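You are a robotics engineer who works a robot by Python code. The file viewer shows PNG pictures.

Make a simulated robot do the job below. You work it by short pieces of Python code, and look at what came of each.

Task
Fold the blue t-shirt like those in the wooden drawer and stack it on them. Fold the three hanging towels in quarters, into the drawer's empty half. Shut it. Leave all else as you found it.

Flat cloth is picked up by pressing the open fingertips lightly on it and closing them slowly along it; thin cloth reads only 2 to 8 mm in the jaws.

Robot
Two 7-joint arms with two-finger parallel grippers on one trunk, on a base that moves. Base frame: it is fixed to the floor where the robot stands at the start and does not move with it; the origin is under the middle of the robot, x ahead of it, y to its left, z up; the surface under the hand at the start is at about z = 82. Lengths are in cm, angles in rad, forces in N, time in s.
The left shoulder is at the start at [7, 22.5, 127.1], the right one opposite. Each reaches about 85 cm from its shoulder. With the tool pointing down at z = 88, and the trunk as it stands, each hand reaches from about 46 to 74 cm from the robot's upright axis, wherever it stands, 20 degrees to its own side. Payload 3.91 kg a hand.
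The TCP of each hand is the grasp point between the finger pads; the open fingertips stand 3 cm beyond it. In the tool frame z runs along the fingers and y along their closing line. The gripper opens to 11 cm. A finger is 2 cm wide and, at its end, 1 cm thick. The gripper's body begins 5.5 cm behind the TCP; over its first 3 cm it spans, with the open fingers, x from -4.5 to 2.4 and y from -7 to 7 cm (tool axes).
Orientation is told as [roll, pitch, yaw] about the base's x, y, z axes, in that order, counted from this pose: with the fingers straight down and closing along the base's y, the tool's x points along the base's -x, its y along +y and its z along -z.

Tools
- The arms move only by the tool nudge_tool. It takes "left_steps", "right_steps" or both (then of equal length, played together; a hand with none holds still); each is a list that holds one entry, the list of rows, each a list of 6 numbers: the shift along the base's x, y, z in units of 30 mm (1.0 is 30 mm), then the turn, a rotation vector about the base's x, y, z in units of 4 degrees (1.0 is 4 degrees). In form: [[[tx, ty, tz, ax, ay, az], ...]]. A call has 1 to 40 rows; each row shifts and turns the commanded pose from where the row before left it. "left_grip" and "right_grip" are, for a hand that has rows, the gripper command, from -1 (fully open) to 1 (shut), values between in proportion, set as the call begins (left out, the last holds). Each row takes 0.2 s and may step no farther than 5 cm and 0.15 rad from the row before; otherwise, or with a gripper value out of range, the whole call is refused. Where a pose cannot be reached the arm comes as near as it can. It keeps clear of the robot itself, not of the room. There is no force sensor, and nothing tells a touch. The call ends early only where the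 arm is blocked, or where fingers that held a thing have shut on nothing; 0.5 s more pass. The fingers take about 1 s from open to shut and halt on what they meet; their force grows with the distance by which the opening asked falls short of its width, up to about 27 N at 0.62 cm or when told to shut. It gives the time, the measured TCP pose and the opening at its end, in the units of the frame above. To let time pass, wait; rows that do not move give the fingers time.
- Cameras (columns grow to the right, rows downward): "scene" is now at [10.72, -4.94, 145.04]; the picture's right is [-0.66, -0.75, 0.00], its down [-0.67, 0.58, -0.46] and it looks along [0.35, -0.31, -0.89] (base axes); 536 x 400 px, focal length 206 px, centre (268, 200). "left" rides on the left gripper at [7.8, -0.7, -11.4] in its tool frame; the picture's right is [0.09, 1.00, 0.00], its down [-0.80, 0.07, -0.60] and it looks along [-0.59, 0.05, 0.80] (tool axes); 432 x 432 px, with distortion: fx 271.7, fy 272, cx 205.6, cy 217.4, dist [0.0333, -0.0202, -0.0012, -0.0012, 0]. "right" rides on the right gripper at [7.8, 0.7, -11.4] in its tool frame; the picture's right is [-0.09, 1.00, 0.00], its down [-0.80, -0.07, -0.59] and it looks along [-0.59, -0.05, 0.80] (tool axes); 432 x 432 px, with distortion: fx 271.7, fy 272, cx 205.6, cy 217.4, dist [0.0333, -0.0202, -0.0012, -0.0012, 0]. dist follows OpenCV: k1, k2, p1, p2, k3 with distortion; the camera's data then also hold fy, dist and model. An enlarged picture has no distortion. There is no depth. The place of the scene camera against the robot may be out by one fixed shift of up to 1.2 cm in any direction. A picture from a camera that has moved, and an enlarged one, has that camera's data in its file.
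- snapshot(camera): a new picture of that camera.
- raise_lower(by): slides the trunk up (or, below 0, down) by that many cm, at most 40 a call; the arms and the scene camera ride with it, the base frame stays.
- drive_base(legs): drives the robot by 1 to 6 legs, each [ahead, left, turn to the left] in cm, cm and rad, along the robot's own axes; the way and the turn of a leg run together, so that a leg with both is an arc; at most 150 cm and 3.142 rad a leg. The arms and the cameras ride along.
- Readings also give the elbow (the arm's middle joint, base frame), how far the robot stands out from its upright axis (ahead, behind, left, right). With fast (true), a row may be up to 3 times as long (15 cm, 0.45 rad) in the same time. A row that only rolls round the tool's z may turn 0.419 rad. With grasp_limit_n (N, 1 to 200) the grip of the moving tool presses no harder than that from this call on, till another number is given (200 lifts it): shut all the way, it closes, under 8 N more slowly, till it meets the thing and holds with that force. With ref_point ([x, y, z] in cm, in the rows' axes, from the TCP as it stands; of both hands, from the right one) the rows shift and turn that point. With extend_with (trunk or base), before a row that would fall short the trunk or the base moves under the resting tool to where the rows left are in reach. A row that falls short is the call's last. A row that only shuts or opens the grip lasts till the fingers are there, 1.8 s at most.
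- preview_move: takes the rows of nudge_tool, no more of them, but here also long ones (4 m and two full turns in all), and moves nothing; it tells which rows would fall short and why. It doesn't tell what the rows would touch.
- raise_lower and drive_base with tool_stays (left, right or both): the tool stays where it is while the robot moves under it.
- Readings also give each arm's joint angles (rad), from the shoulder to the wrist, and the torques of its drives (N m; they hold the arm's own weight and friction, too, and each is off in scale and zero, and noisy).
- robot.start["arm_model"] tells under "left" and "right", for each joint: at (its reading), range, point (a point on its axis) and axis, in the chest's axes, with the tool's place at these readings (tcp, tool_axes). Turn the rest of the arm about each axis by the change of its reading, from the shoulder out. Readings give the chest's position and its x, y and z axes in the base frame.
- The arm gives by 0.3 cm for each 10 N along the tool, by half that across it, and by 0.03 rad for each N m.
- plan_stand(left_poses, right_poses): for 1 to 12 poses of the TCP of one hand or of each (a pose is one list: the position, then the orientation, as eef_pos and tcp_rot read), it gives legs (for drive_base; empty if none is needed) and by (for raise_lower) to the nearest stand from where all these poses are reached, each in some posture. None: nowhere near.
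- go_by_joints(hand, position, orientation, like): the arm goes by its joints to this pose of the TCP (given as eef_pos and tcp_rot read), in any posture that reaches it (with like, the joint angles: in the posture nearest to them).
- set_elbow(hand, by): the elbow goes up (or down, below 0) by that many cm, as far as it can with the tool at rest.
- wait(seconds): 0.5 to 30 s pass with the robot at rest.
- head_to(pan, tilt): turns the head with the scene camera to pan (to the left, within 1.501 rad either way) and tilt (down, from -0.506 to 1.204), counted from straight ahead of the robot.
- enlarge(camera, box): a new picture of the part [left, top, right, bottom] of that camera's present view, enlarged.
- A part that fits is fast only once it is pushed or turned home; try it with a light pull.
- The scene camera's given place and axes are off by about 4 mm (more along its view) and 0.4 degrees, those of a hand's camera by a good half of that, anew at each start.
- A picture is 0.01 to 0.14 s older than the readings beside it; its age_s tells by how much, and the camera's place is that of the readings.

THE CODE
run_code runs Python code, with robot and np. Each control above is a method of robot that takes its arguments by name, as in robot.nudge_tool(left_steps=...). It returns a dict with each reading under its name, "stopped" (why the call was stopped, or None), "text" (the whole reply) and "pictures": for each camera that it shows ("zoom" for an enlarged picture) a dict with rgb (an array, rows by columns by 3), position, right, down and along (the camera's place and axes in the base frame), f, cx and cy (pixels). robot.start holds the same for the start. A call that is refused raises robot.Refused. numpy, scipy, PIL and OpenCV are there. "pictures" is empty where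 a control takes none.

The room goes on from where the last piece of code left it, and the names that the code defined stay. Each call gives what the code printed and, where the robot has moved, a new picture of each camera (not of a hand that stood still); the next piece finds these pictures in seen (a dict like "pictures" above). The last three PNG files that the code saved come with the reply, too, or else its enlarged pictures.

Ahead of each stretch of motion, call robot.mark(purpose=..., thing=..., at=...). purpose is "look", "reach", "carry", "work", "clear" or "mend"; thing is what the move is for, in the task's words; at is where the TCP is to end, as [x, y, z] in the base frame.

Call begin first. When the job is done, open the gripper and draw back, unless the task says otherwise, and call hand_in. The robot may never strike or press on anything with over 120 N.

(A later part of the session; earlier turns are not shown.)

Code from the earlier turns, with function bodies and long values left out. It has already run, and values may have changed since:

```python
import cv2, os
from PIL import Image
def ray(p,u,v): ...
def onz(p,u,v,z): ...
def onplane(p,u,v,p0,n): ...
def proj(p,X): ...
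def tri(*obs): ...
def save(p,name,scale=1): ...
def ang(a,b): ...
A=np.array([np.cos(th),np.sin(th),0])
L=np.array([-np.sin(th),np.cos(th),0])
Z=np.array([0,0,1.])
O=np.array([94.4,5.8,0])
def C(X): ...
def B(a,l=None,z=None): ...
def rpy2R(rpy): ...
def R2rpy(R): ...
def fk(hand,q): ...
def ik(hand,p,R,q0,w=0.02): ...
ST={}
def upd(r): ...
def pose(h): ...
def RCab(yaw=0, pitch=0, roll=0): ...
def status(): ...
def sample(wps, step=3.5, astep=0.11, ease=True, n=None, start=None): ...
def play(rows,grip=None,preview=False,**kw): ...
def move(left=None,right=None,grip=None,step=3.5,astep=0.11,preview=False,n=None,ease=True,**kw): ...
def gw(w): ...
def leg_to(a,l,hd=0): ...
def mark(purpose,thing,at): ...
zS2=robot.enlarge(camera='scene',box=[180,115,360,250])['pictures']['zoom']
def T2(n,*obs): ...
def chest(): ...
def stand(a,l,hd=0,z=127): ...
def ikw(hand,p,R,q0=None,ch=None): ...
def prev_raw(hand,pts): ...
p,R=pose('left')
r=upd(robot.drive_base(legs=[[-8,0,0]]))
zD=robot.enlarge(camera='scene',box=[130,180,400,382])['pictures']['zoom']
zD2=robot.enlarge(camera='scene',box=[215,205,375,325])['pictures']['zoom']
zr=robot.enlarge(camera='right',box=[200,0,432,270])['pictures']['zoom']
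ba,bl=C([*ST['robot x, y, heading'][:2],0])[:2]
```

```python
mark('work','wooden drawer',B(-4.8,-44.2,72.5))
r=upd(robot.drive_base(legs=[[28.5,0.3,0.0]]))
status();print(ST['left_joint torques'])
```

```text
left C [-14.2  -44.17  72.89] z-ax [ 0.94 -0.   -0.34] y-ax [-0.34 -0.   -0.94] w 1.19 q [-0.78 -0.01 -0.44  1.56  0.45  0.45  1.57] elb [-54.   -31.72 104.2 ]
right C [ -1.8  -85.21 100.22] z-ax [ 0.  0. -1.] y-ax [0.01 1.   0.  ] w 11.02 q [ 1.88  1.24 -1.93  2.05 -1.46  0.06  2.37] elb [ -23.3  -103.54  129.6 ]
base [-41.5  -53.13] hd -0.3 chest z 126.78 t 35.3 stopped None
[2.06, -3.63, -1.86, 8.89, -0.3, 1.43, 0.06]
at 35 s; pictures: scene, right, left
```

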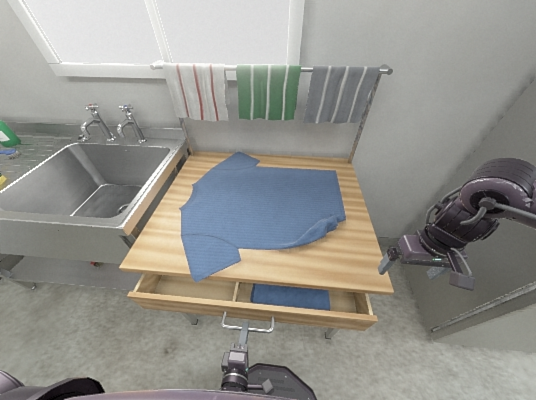

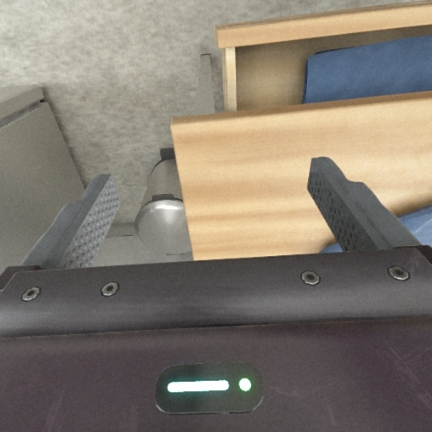

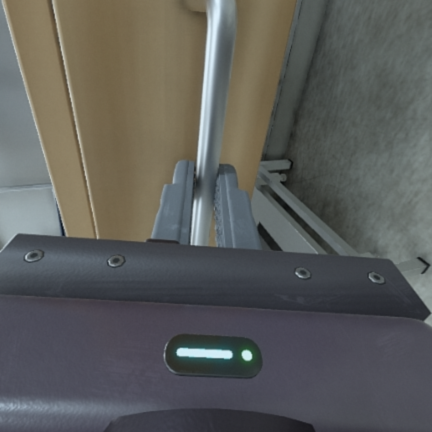

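```python
d=9.3*A-0.3*Z
w=np.array([.7,1,1,1,.7,.35]);w/=w.sum()
play({'left':np.hstack([np.outer(w,d)/3,np.zeros((6,3))])})
status();print(ST['left_joint torques'])
zC=robot.enlarge(camera='scene',box=[280,195,360,255])['pictures']['zoom'];save(zC,'a.png',2)
zS3=robot.enlarge(camera='scene',box=[160,140,370,297])['pictures']['zoom'];save(zS3,'b.png',2)
zr2=robot.enlarge(camera='right',box=[130,60,432,300])['pictures']['zoom'];save(zr2,'c.png',2)
```

```text
left C [ -5.84 -44.2   72.72] z-ax [ 0.94  0.   -0.34] y-ax [-0.34 -0.   -0.94] w 1.19 q [-0.59 -0.05 -0.4   1.51  0.4   0.3   1.55] elb [-49.42 -32.82 100.9 ]
right C [ -1.79 -85.19 100.22] z-ax [ 0.  0. -1.] y-ax [0. 1. 0.] w 11.02 q [ 1.88  1.24 -1.93  2.05 -1.46  0.06  2.37] elb [ -23.3  -103.54  129.6 ]
base [-41.51 -53.11] hd -0.3 chest z 126.79 t 36.8 stopped None
[8.04, -3.8, -0.36, 9.35, -0.66, 0.91, 0.08]
at 37 s; pictures: scene, left, a.png, b.png, c.png
```

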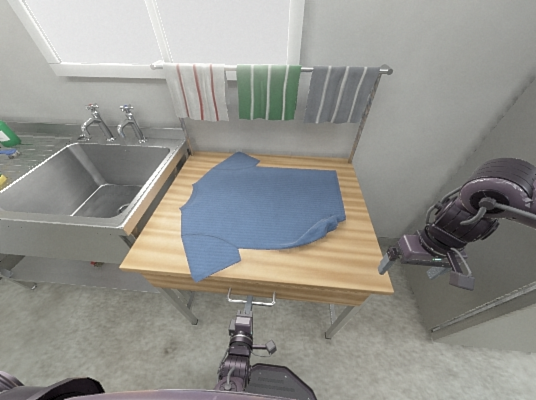

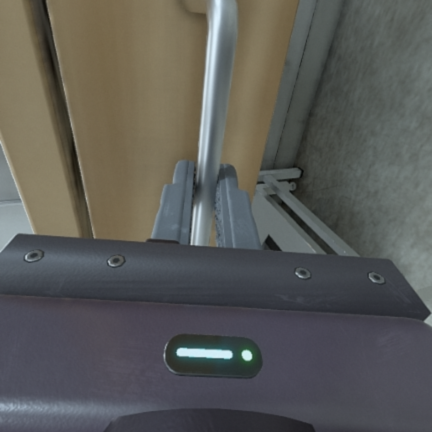

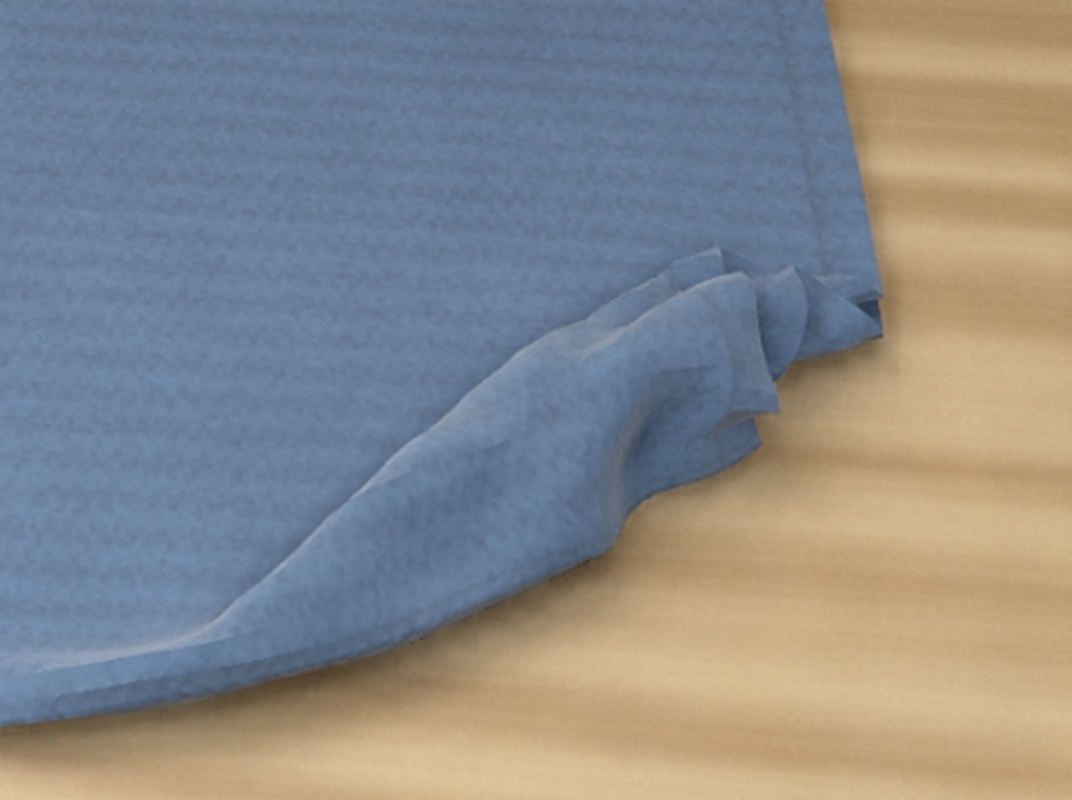

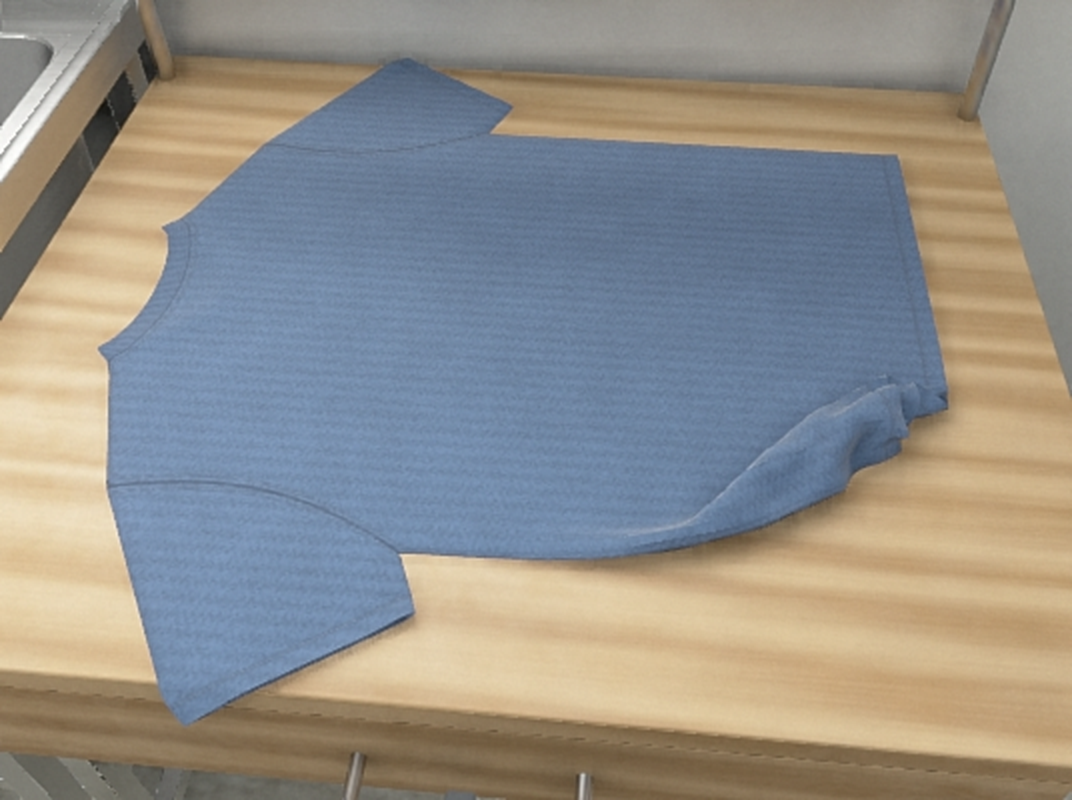

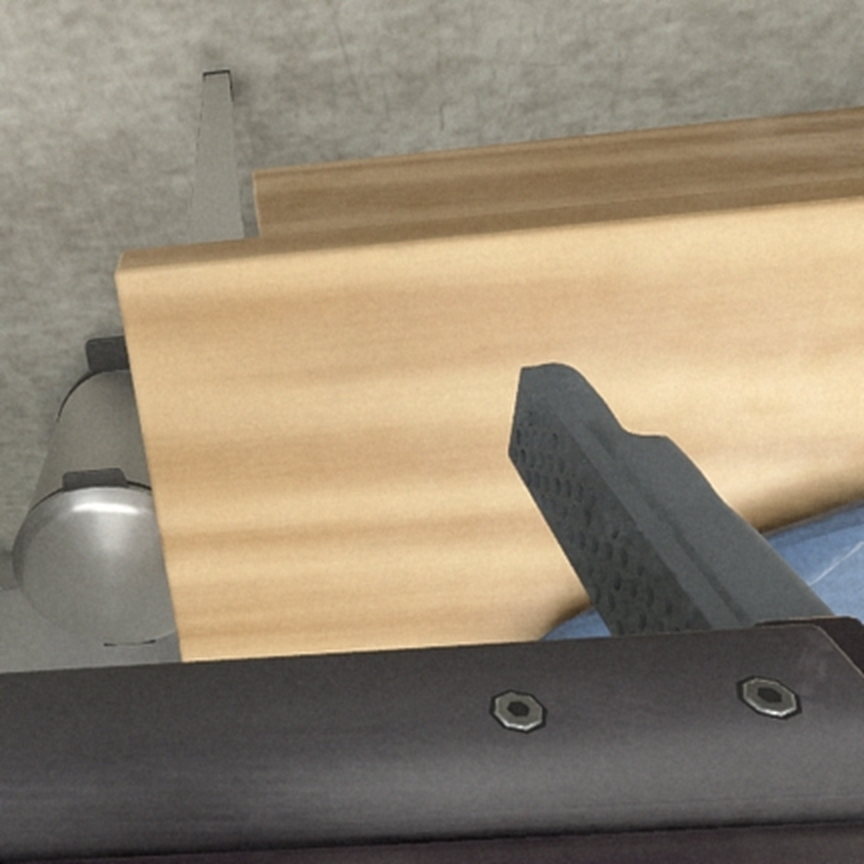

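```python
print('root',C(onz(zS3,357/2,756/2,72.3)),C(onz(zS3,585/2,776/2,72.3)))
T2('corner',(zC,760,446),(zS2,893,454))
T2('c2',(zC,778,411),(zS2,899,437))
T2('pleat top',(zC,745,272),(zS2,887,394))
T2('FR',(zr2,118,273),(seen['scene'],786,584))
p,R=pose('left');tg=B(-12.5,-43,76)
mark('clear','wooden drawer handle',tg+10*Z)
play({'left':np.zeros((1,6))},grip={'left':gw(5)})
move(left=[(tg,R)])
upd(robot.raise_lower(by=10))
status()
RL=RCab(90);RRt=RCab(90)
for h,p,R in (('left',B(5,-30.5,90),RL),('right',B(23,-73,92),RRt),('right',B(23,-73,92),RCab(-90))):
    print(h,ikw(h,p,R)); print('   nat',ikw(h,p,R,q0=[0.2,0.3,0,1.5,0,-1.5,0]))
```

```text
root [ -0.09 -36.12  72.3 ] [  0.05 -52.19  72.3 ]
corner [ 22.32 -74.39  82.76] [0.01 0.01]
c2 [ 22.04 -74.38  84.78] [0. 0.]
pleat top [ 27.63 -74.27  84.24] [0.05 0.05]
FR [  0.31 -89.15  80.9 ] [0.15 0.15]
left C [-12.48 -42.93  85.8 ] z-ax [ 0.94  0.   -0.34] y-ax [-0.34 -0.   -0.94] w 4.96 q [-0.82  0.04 -0.44  1.71  0.44  0.35  1.55] elb [-54.91 -30.39 114.9 ]
right C [ -1.52 -85.28 110.05] z-ax [-0.  0. -1.] y-ax [0. 1. 0.] w 11.02 q [ 1.89  1.24 -1.94  2.06 -1.46  0.06  2.37] elb [ -23.44 -103.58  139.59]
base [-41.51 -53.12] hd -0.3 chest z 136.74 t 41.2 stopped None
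left (array([ 0.05,  0.03, -0.07,  1.63,  0.3 , -1.69,  1.35]), np.float64(2.482674328057229e-05), np.float64(2.590673543375607e-06), array([-30.73, -29.9 , 106.92]))
   nat (array([ 0.1 ,  0.07, -0.2 ,  1.59,  0.75, -1.71,  1.02]), np.float64(1.6901111818939527e-05), np.float64(1.6616061327666731e-06), array([-29.36, -28.85, 107.16]))
right (array([ 1.39,  0.01, -2.54,  0.45, -0.83,  0.71,  0.81]), np.float64(0.0003317626413684495), np.float64(2.0238058867013276e-05), array([ -5.29, -75.1 , 129.88]))
   nat (array([ 0.81,  0.04, -0.06,  0.64, -0.53, -1.43, -1.03]), np.float64(5.7036943553879825e-05), np.float64(2.970398763414928e-06), array([-11.42, -76.74, 117.6 ]))
right (array([ 1.14,  0.07, -0.51,  0.13, -0.98, -0.97,  2.62]), np.float64(0.00018886866904081092), np.float64(1.3042160929171815e-05), array([ -6.58, -76.99, 125.82]))
   nat (array([ 0.81, -0.11, -0.01,  0.64,  0.53, -1.43,  1.13]), np.float64(5.851147551199366e-05), np.float64(2.9976172548637885e-06), array([-11.61, -72.44, 117.6 ]))
at 41 s; pictures: scene, right, left
```

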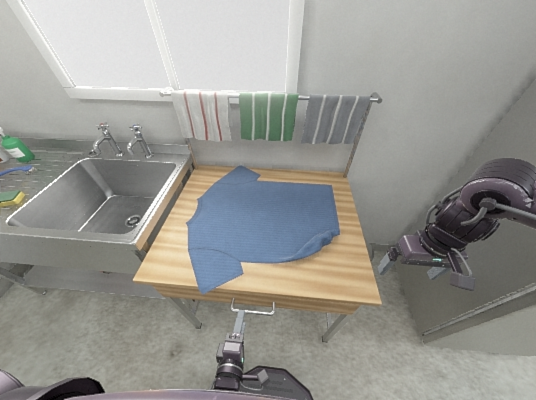

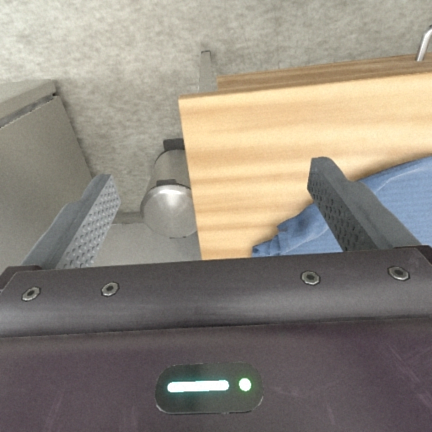

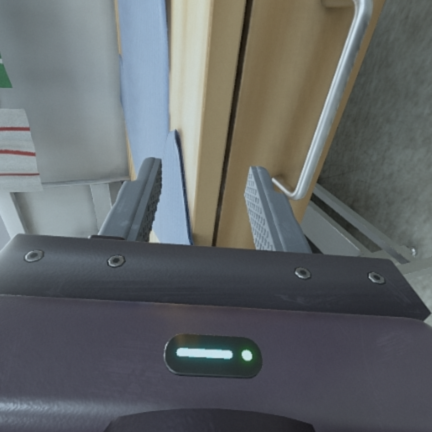

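```python
zl=robot.enlarge(camera='left',box=[100,0,300,200])['pictures']['zoom'];save(zl,'a.png',2)
zr3=robot.enlarge(camera='right',box=[160,80,360,280])['pictures']['zoom'];save(zr3,'b.png',2)
def gbj(h,p,R,like=None):
    a=dict(hand=h,position=[float(x) for x in p],orientation=[float(x) for x in R2rpy(R)])
    if like is not None: a['like']=[float(x) for x in like]
    return upd(robot.go_by_joints(**a))
pR=B(14.5,-73,96)
q=ikw('right',pR,RCab(90),q0=[0.4,0.4,-0.2,1.2,0,-1.5,-1.5]);print(q)
move(left=[(B(-9,-37,91),RCab(0,40,-90)),(B(-3,-30.5,93),RCab(0,0,-90))],preview=True)
print(np.allclose(RCab(0,0,-90),RCab(90)))
```

```text
(array([ 0.4 , -0.02, -0.07,  1.37,  0.04, -1.77, -1.55]), np.float64(5.925567394918331e-06), np.float64(4.5136967828719975e-07), array([-21.13, -75.01, 109.88]))
every row is in reach
True
at 41 s; pictures: scene, a.png, b.png
```

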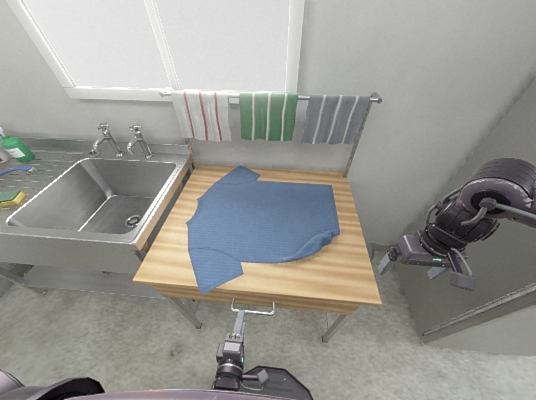

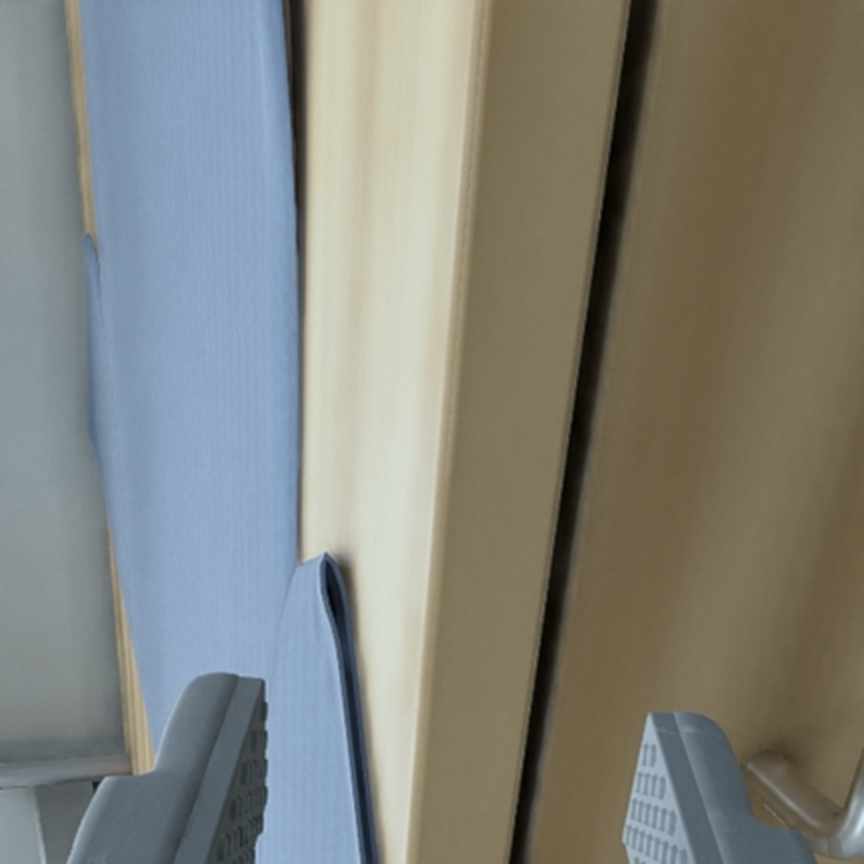

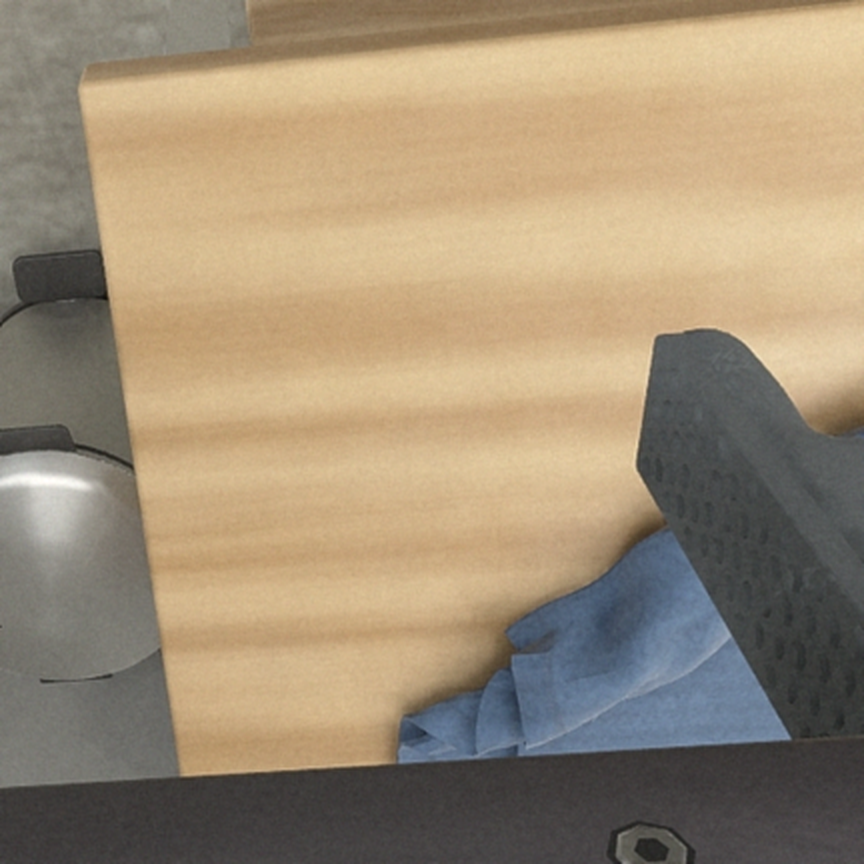

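```python
for a_ in (0,0.3): print(a_,C(onplane(zl,478/2,50/2,B(a_,0,0),A)),C(onplane(zl,412/2,800/2,B(a_,0,0),A)))
for z in (81,81.5,82): print(z,C(onz(zr3,82/2,84/2,z)),C(onz(zr3,850/2,27/2,z)),C(onz(zr2,118/2,273/2,z)),C(onz(zr2,850/2,198/2,z)))
T2('slvNb',(zl,325,555),(zS3,413,612))
T2('corner',(zC,760,446),(zr3,506,633))
T2('c2',(zC,778,411),(zr3,512,656))
T2('pleat top',(zC,745,272),(zr3,526,748))
T2('hem2',(zC,882,336),(zr3,403,716))
mark('reach','blue t-shirt, near sleeve and hem corner',B(5,-30.5,93))
move(left=[(B(-9,-37,91),RCab(0,40,-90)),(B(-3,-30.5,93),RCab(90))])
mark('reach','blue t-shirt, hem corner',B(22.5,-73,96))
gbj('right',pR,RCab(90),like=q[0])
r=upd(robot.drive_base(legs=[[8,0,0]]))
status()
```

```text
0 [ -0.   -50.69  81.67] [ -0.   -36.29  81.78]
0.3 [  0.3  -50.7   81.55] [  0.3  -36.1   81.67]
81 [  0.   -89.09  81.  ] [  0.52 -64.72  81.  ] [  0.13 -89.17  81.  ] [ -0.14 -61.81  81.  ]
81.5 [ -0.11 -89.03  81.5 ] [  0.4  -64.97  81.5 ] [ -0.03 -89.1   81.5 ] [ -0.29 -62.18  81.5 ]
82 [ -0.22 -88.98  82.  ] [  0.28 -65.22  82.  ] [ -0.19 -89.02  82.  ] [ -0.45 -62.56  82.  ]
slvNb [  5.92 -40.04  82.47] [0.08 0.08]
corner [ 22.53 -74.43  82.75] [0.16 0.16]
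c2 [ 22.47 -74.54  84.4 ] [0.1 0.1]
pleat top [ 26.64 -73.91  85.52] [0.09 0.09]
hem2 [ 26.97 -78.64  82.7 ] [0.1 0.1]
left C [  5.09 -30.42  93.05] z-ax [ 0. -0. -1.] y-ax [-1. -0. -0.] w 4.96 q [-0.22  0.09 -0.1   1.99  0.34 -1.77  1.36] elb [-30.66 -28.19 107.2 ]
right C [ 22.61 -73.06  96.04] z-ax [ 0. -0. -1.] y-ax [-1. -0.  0.] w 11.02 q [ 0.38 -0.03 -0.04  1.4  -0.06 -1.78 -1.47] elb [-13.41 -74.9  109.7 ]
base [-33.12 -52.81] hd -0.3 chest z 136.76 t 51.6 stopped None
at 52 s; pictures: scene, right, left
```

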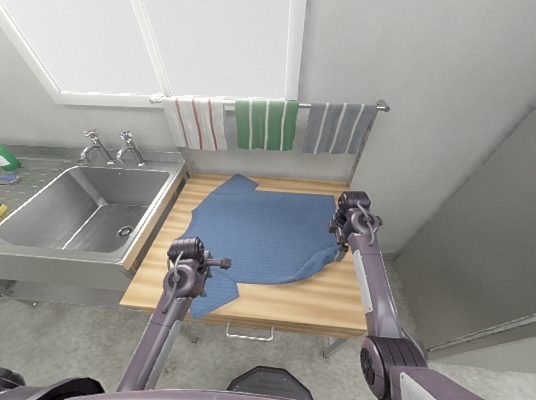

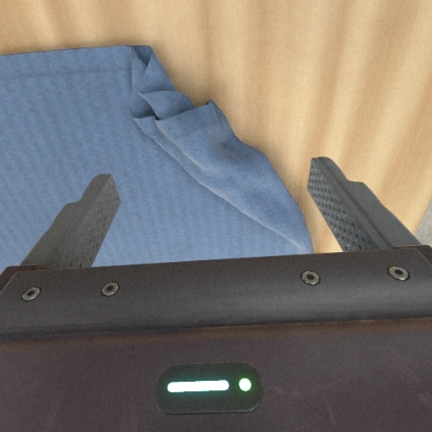

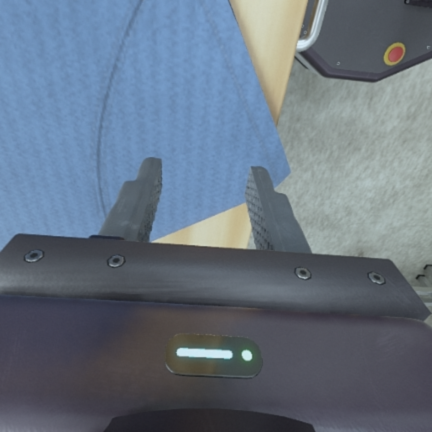

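```python
zr4=robot.enlarge(camera='right',box=[110,30,290,210])['pictures']['zoom'];save(zr4,'a.png',2)
ZT=81.7
def ortho(p,a0,a1,l0,l1,z,res=12,grid=5,name=None):
    aa=np.arange(a1,a0,-1/res);ll=np.arange(l1,l0,-1/res)
    Ag,Lg=np.meshgrid(aa,ll,indexing='ij')
    X=O+Ag[...,None]*A+Lg[...,None]*L+z*Z
    uv=proj(p,X.reshape(-1,3)).reshape(*Ag.shape,2).astype(np.float32)
    im=cv2.remap(p['rgb'],uv[...,0]-0.5,uv[...,1]-0.5,cv2.INTER_CUBIC).copy()
    ov=im.copy()
    for a in np.arange(np.ceil(a0/grid)*grid,a1,grid):
        y=int((a1-a)*res);cv2.line(ov,(0,y),(im.shape[1],y),(255,255,0),1)
    for l in np.arange(np.ceil(l0/grid)*grid,l1,grid):
        x=int((l1-l)*res);cv2.line(ov,(x,0),(x,im.shape[0]),(255,255,0),1)
    im=cv2.addWeighted(im,0.7,ov,0.3,0)
    for a in np.arange(np.ceil(a0/grid)*grid,a1,grid): cv2.putText(im,'%g'%a,(2,int((a1-a)*res)-2),0,0.45,(255,0,0),1,cv2.LINE_AA)
    for l in np.arange(np.ceil(l0/grid)*grid,l1,grid): cv2.putText(im,'%g'%l,(int((l1-l)*res)+2,12),0,0.45,(255,0,0),1,cv2.LINE_AA)
    if name: Image.fromarray(im).save(name)
    return im
ortho(seen['left'],-6,18,-45,-20,82.2,res=30,grid=2,name='b.png');
```

```text
at 52 s; pictures: a.png, b.png
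```

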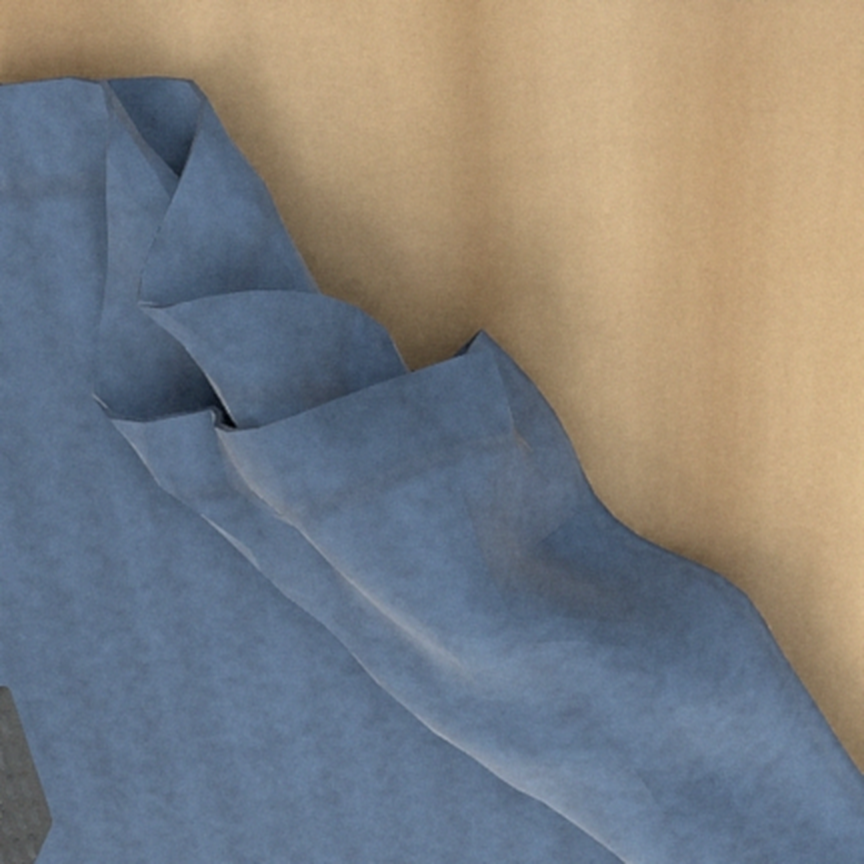

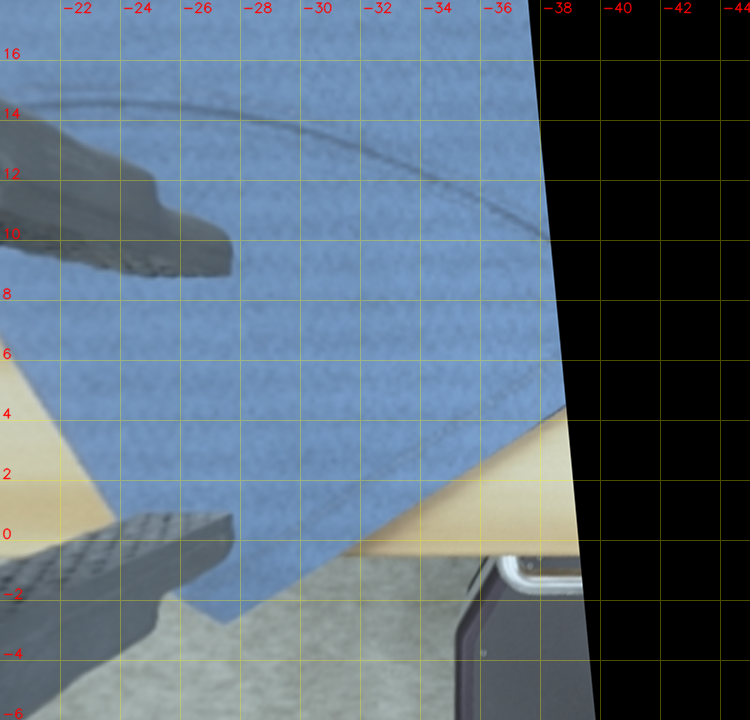

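```python
for uv in ((483,331),(560,420),(600,500),(750,600)): print(C(onz(zr4,uv[0]/2,uv[1]/2,83.0)))
T2('c2',(zC,778,411),(zr4,483,331))
T2('pleat top',(zC,745,272),(zr4,218,428))
gL=B(4.2,-31,85.2);gR=B(22.6,-73.0,85.2)
mark('reach','blue t-shirt, near sleeve and hem corner',gL)
move(left=[(gL+2*Z,RCab(90)),(gL,None)],right=[(gR+2.5*Z,RCab(90)),(gR,None)],grip={'left':gw(5),'right':gw(4.4)},step=1.8)
status();print(ST['left_joint torques'],ST['right_joint torques'])
```

```text
[ 22.14 -75.13  83.  ]
[ 20.84 -73.48  83.  ]
[ 20.14 -71.92  83.  ]
[ 17.21 -69.64  83.  ]
c2 [ 22.39 -74.98  83.94] [0.44 0.44]
pleat top [ 26.89 -74.22  84.87] [0.22 0.22]
left C [  4.17 -31.05  85.3 ] z-ax [ 0. -0. -1.] y-ax [-1. -0. -0.] w 4.96 q [-0.25  0.01 -0.08  1.8   0.34 -1.54  1.31] elb [-31.7  -30.58 107.2 ]
right C [ 22.58 -72.96  85.56] z-ax [ 0.01 -0.   -1.  ] y-ax [-1.   -0.   -0.01] w 4.32 q [ 0.38 -0.01 -0.05  1.11 -0.07 -1.47 -1.45] elb [-13.49 -75.3  109.6 ]
base [-33.13 -52.82] hd -0.3 chest z 136.77 t 54.0 stopped None
[5.41, 0.98, 0.09, 7.59, 0.04, 0.0, 0.1] [14.38, 0.18, 1.92, 8.26, 0.02, 0.15, 0.01]
at 54 s; pictures: scene, right, left
```

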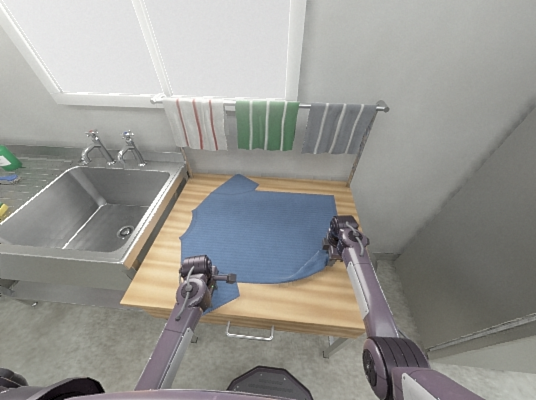

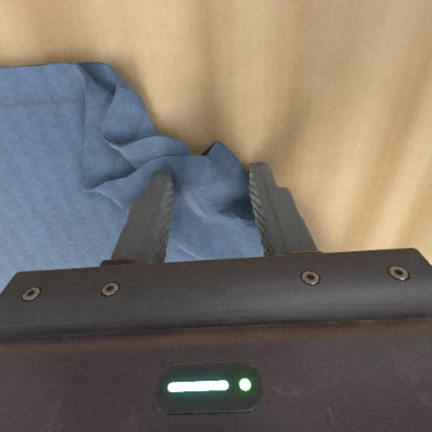

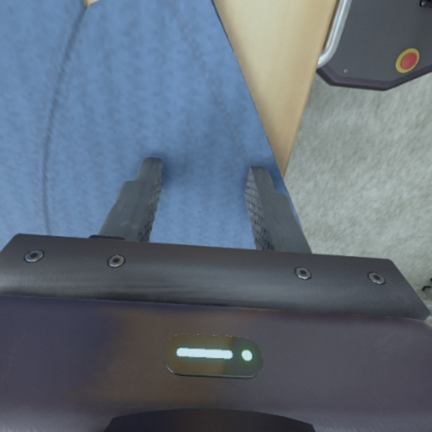

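```python
def shift(hand_d,n=1,grip=None,**kw):
    return play({h:np.tile(np.concatenate([np.array(d,float)/3/n,[0,0,0]]),(n,1)) for h,d in hand_d.items()},grip,**kw)
shift({'left':-0.45*Z})
status();print(ST['left_joint torques'],ST['right_joint torques'])
a=robot.enlarge(camera='left',box=[120,110,300,290])['pictures']['zoom'];save(a,'a.png',1.5)
a=robot.enlarge(camera='right',box=[120,90,300,270])['pictures']['zoom'];save(a,'b.png',1.5)
```

```text
left C [  4.19 -31.06  85.22] z-ax [ 0.  0. -1.] y-ax [-1. -0. -0.] w 4.96 q [-0.25  0.01 -0.08  1.79  0.34 -1.54  1.31] elb [-31.61 -30.62 107.2 ]
right C [ 22.55 -72.98  85.56] z-ax [ 0.01  0.   -1.  ] y-ax [-1.   -0.   -0.01] w 4.35 q [ 0.38 -0.01 -0.05  1.11 -0.07 -1.47 -1.45] elb [-13.4  -75.34 109.7 ]
base [-33.13 -52.82] hd -0.3 chest z 136.79 t 54.6 stopped None
[3.42, -0.32, -1.14, 4.6, -0.06, 0.34, 0.17] [14.57, -0.02, 1.93, 8.14, 0.1, -0.02, 0.02]
at 55 s; pictures: scene, a.png, b.png
```

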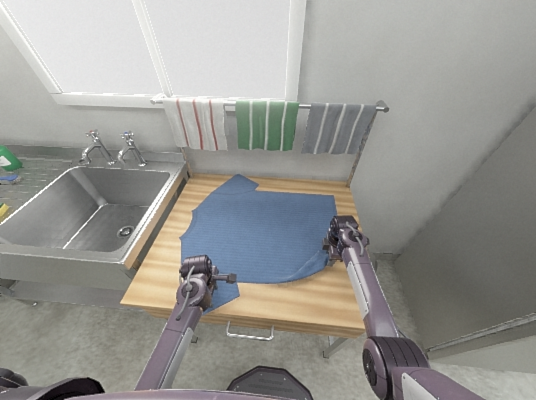

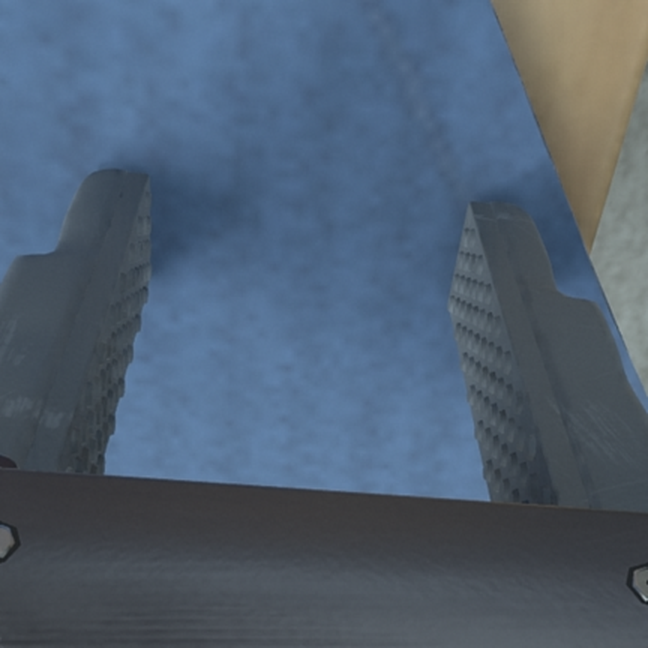

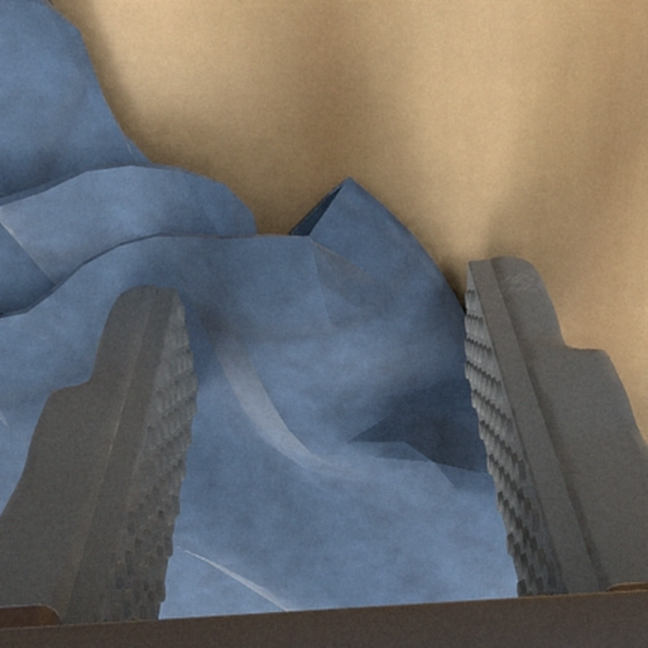

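```python
Z6=np.zeros((1,6))
play({'left':Z6,'right':Z6},grip={'left':1,'right':1},grasp_limit_n=7.5)
status()
a=robot.enlarge(camera='left',box=[120,110,300,290])['pictures']['zoom'];save(a,'a.png',1.5)
a=robot.enlarge(camera='right',box=[120,90,300,270])['pictures']['zoom'];save(a,'b.png',1.5)
```

```text
left C [  4.36 -31.11  85.23] z-ax [-0. -0. -1.] y-ax [-1.  0.  0.] w 0.37 q [-0.24  0.01 -0.07  1.79  0.34 -1.54  1.31] elb [-31.43 -30.71 107.2 ]
right C [ 22.68 -73.05  85.59] z-ax [ 0.01 -0.   -1.  ] y-ax [-1.   -0.   -0.01] w 0.92 q [ 0.38 -0.01 -0.06  1.1  -0.08 -1.48 -1.45] elb [-13.27 -75.3  109.7 ]
base [-33.13 -52.82] hd -0.3 chest z 136.77 t 58.9 stopped None
at 59 s; pictures: scene, right, left, a.png, b.png
```

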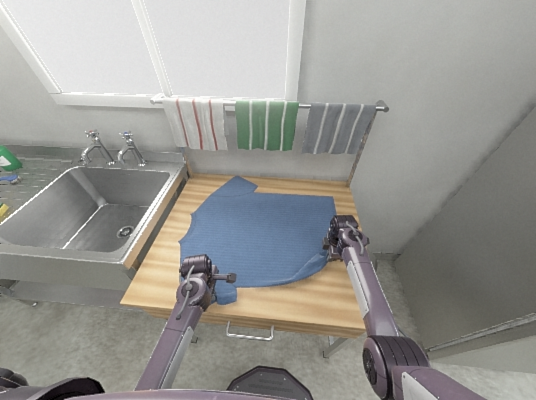

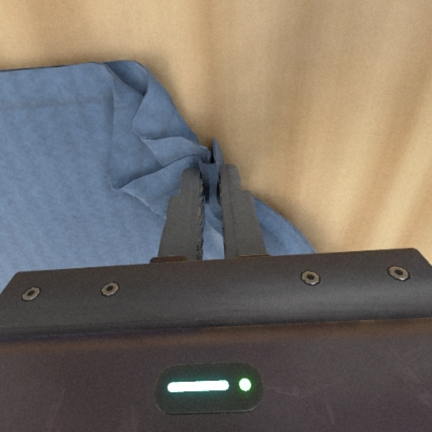

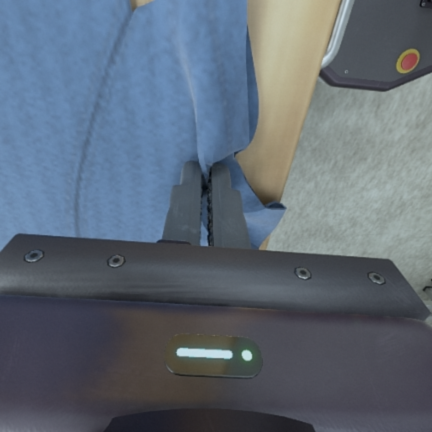

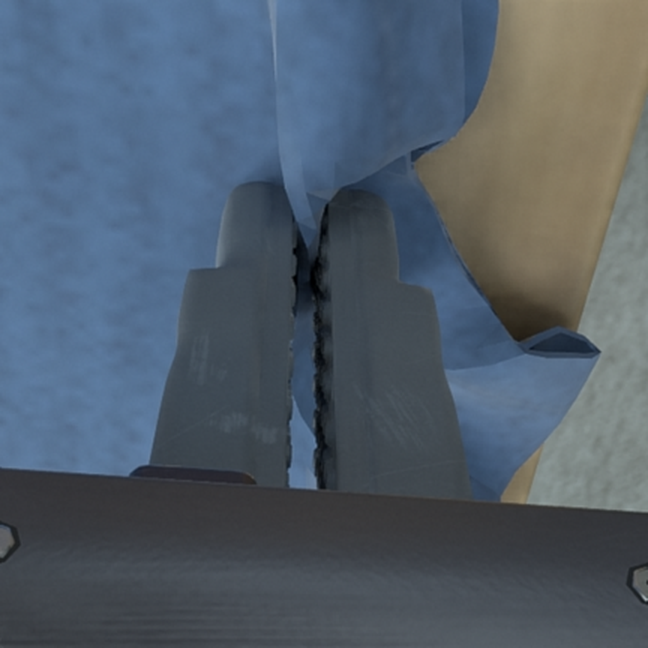

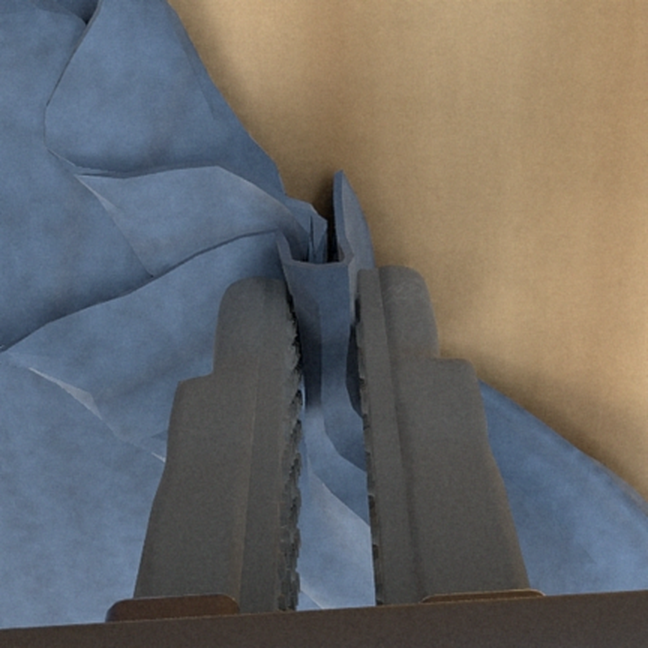

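```python
tR=B(13,-76.5,88)
mark('work','blue t-shirt, smooth the hem corner out',tR)
pl_,_=pose('left')
move(left=[(pl_+1.0*Z,None),(pl_+1.5*Z,None)],right=[(B(20,-74,88.5),None),(tR,None)],grip={'left':1,'right':1},grasp_limit_n=200,step=1.8)
status()
def scene_ortho(name='a.png',a0=-15,a1=75,l0=-92,l1=2,z=82.3,res=10):
    p=robot.snapshot(camera='scene')['pictures']['scene']
    uv=proj(p,[B(a,l,z) for a in(a0,a1) for l in(l0,l1)])
    x0,y0=np.maximum(uv.min(0),0);x1,y1=np.minimum(uv.max(0),[536,400])
    zz=robot.enlarge(camera='scene',box=[int(x0),int(y0),int(x1),int(y1)])['pictures']['zoom']
    ortho(zz,a0,a1,l0,l1,z,res=res,name=name);return zz
zz=scene_ortho()
```

```text
left C [  4.24 -31.12  86.26] z-ax [-0. -0. -1.] y-ax [-1.  0.  0.] w 0.37 q [-0.25  0.02 -0.09  1.83  0.35 -1.58  1.32] elb [-31.66 -30.27 107.2 ]
right C [ 12.9  -76.41  87.64] z-ax [-0. -0. -1.] y-ax [-1. -0.  0.] w 0.44 q [ 0.03 -0.    0.04  1.59 -0.14 -1.62 -1.48] elb [-23.37 -75.76 106.9 ]
base [-33.13 -52.82] hd -0.3 chest z 136.76 t 61.4 stopped None
at 61 s; pictures: scene, right, left, a.png
```

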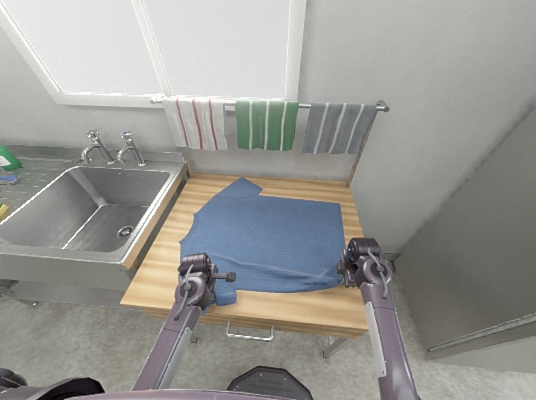

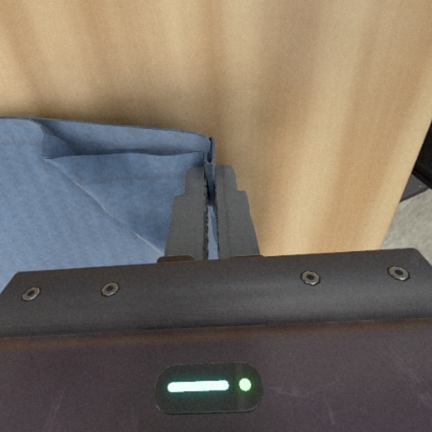

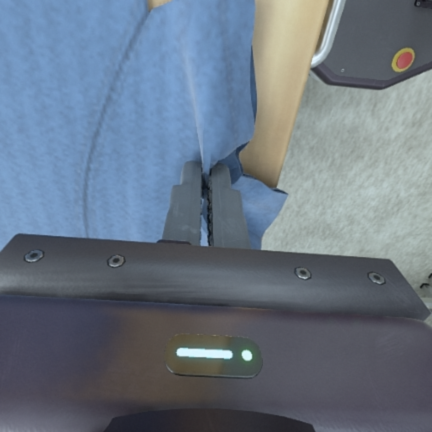

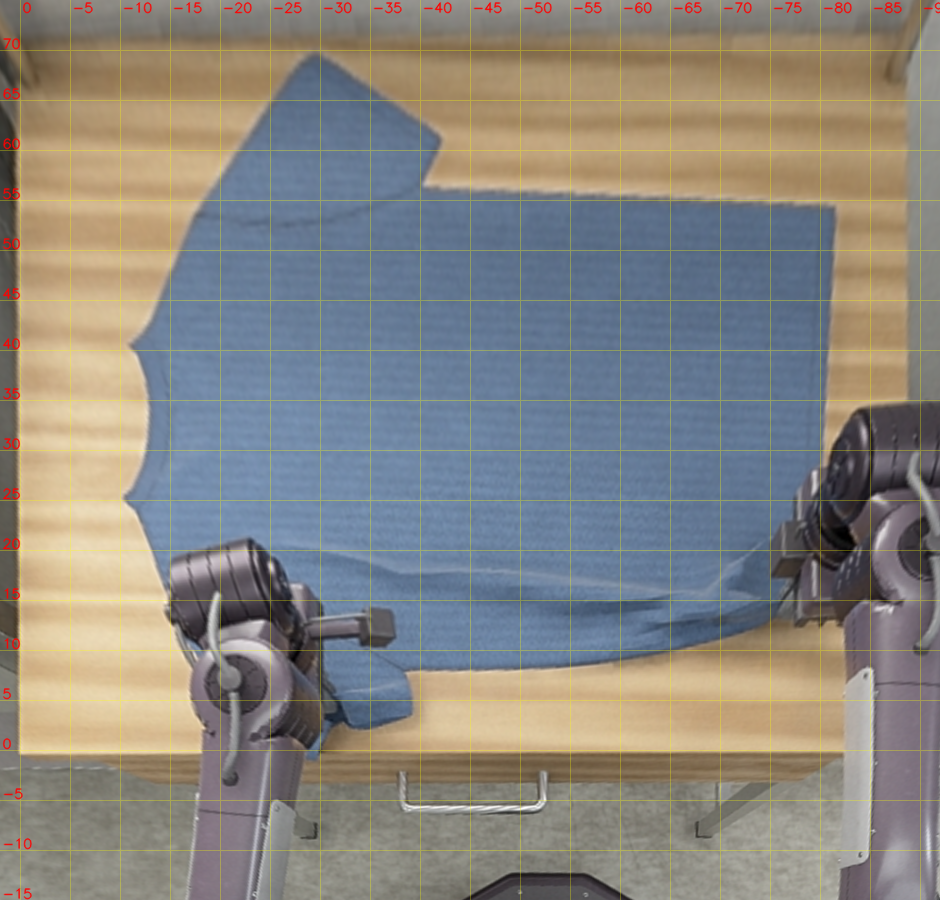

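```python
tL=B(-8,-30.3,86.3);tR=B(2.8,-75,86.8)
mark('work','blue t-shirt, draw it nearer and flat',tL)
move(left=[(tL,RCab(90))],right=[(tR,RCab(90))],step=1.6)
status()
zz=scene_ortho()
```

```text
left C [ -7.97 -30.28  86.36] z-ax [-0.    0.01 -1.  ] y-ax [-1. -0.  0.] w 0.37 q [-0.67  0.   -0.07  2.11  0.38 -1.44  1.25] elb [-43.14 -30.84 111.9 ]
right C [  2.8  -75.    86.81] z-ax [-0.  0. -1.] y-ax [-1.  0.  0.] w 0.44 q [-0.3  -0.01  0.02  1.88 -0.16 -1.58 -1.43] elb [-33.3  -75.42 107.5 ]
base [-33.13 -52.82] hd -0.3 chest z 136.76 t 63.8 stopped None
at 64 s; pictures: scene, right, left, a.png
```

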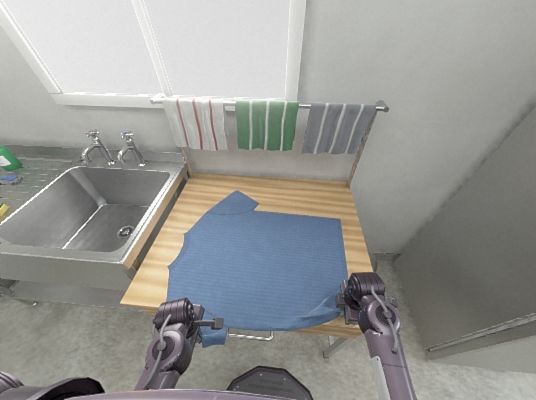

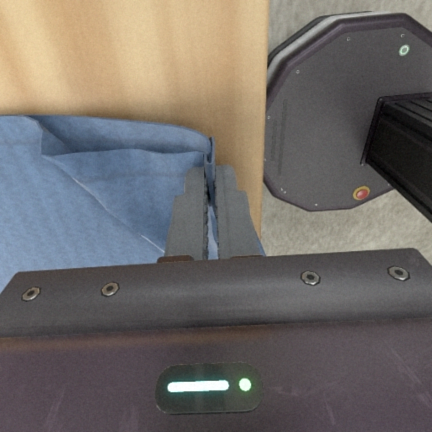

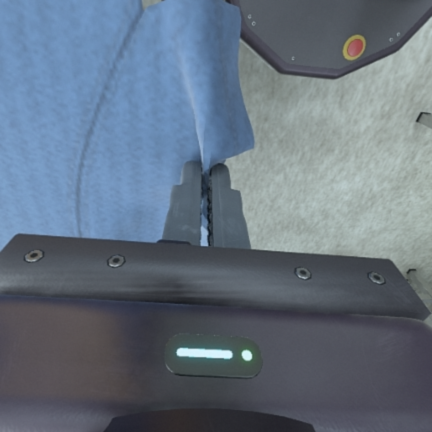

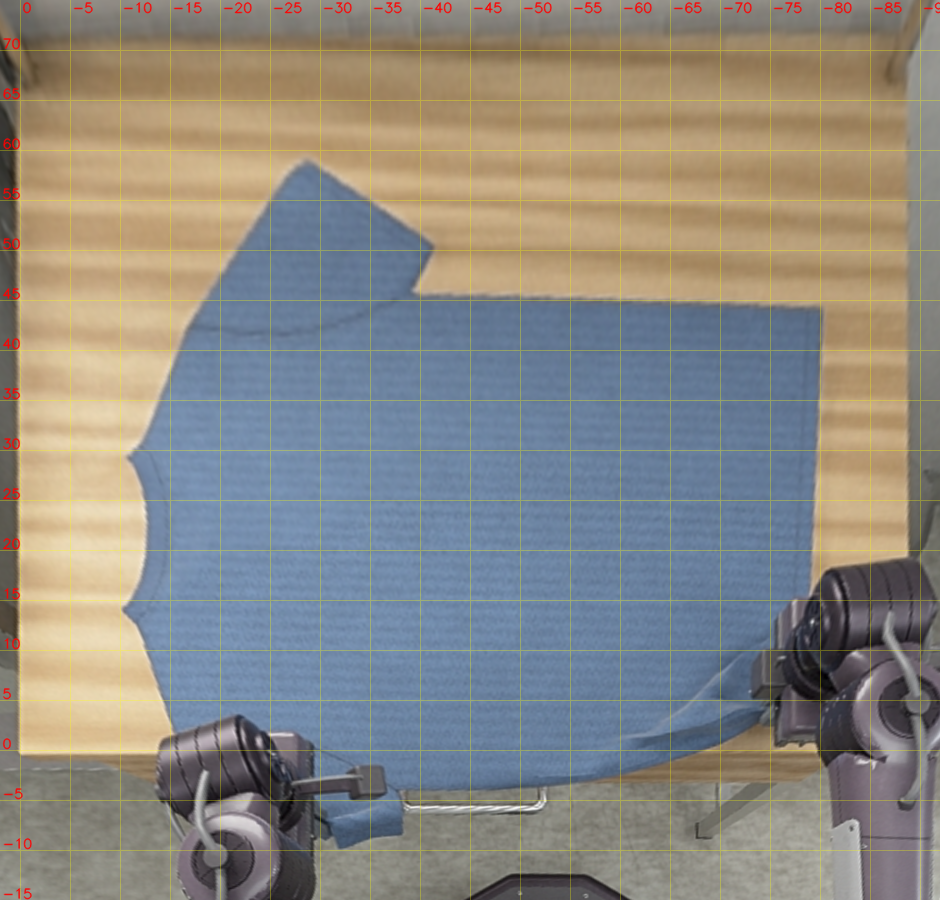

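```python
a=robot.enlarge(camera='right',box=[10,70,290,290])['pictures']['zoom'];save(a,'a.png',2)
b=robot.enlarge(camera='right',box=[165,120,255,210])['pictures']['zoom'];save(b,'b.png',1.5)
c=robot.enlarge(camera='scene',box=[280,270,380,345])['pictures']['zoom'];save(c,'c.png',1.8)
```

```text
at 64 s; pictures: a.png, b.png, c.png
```

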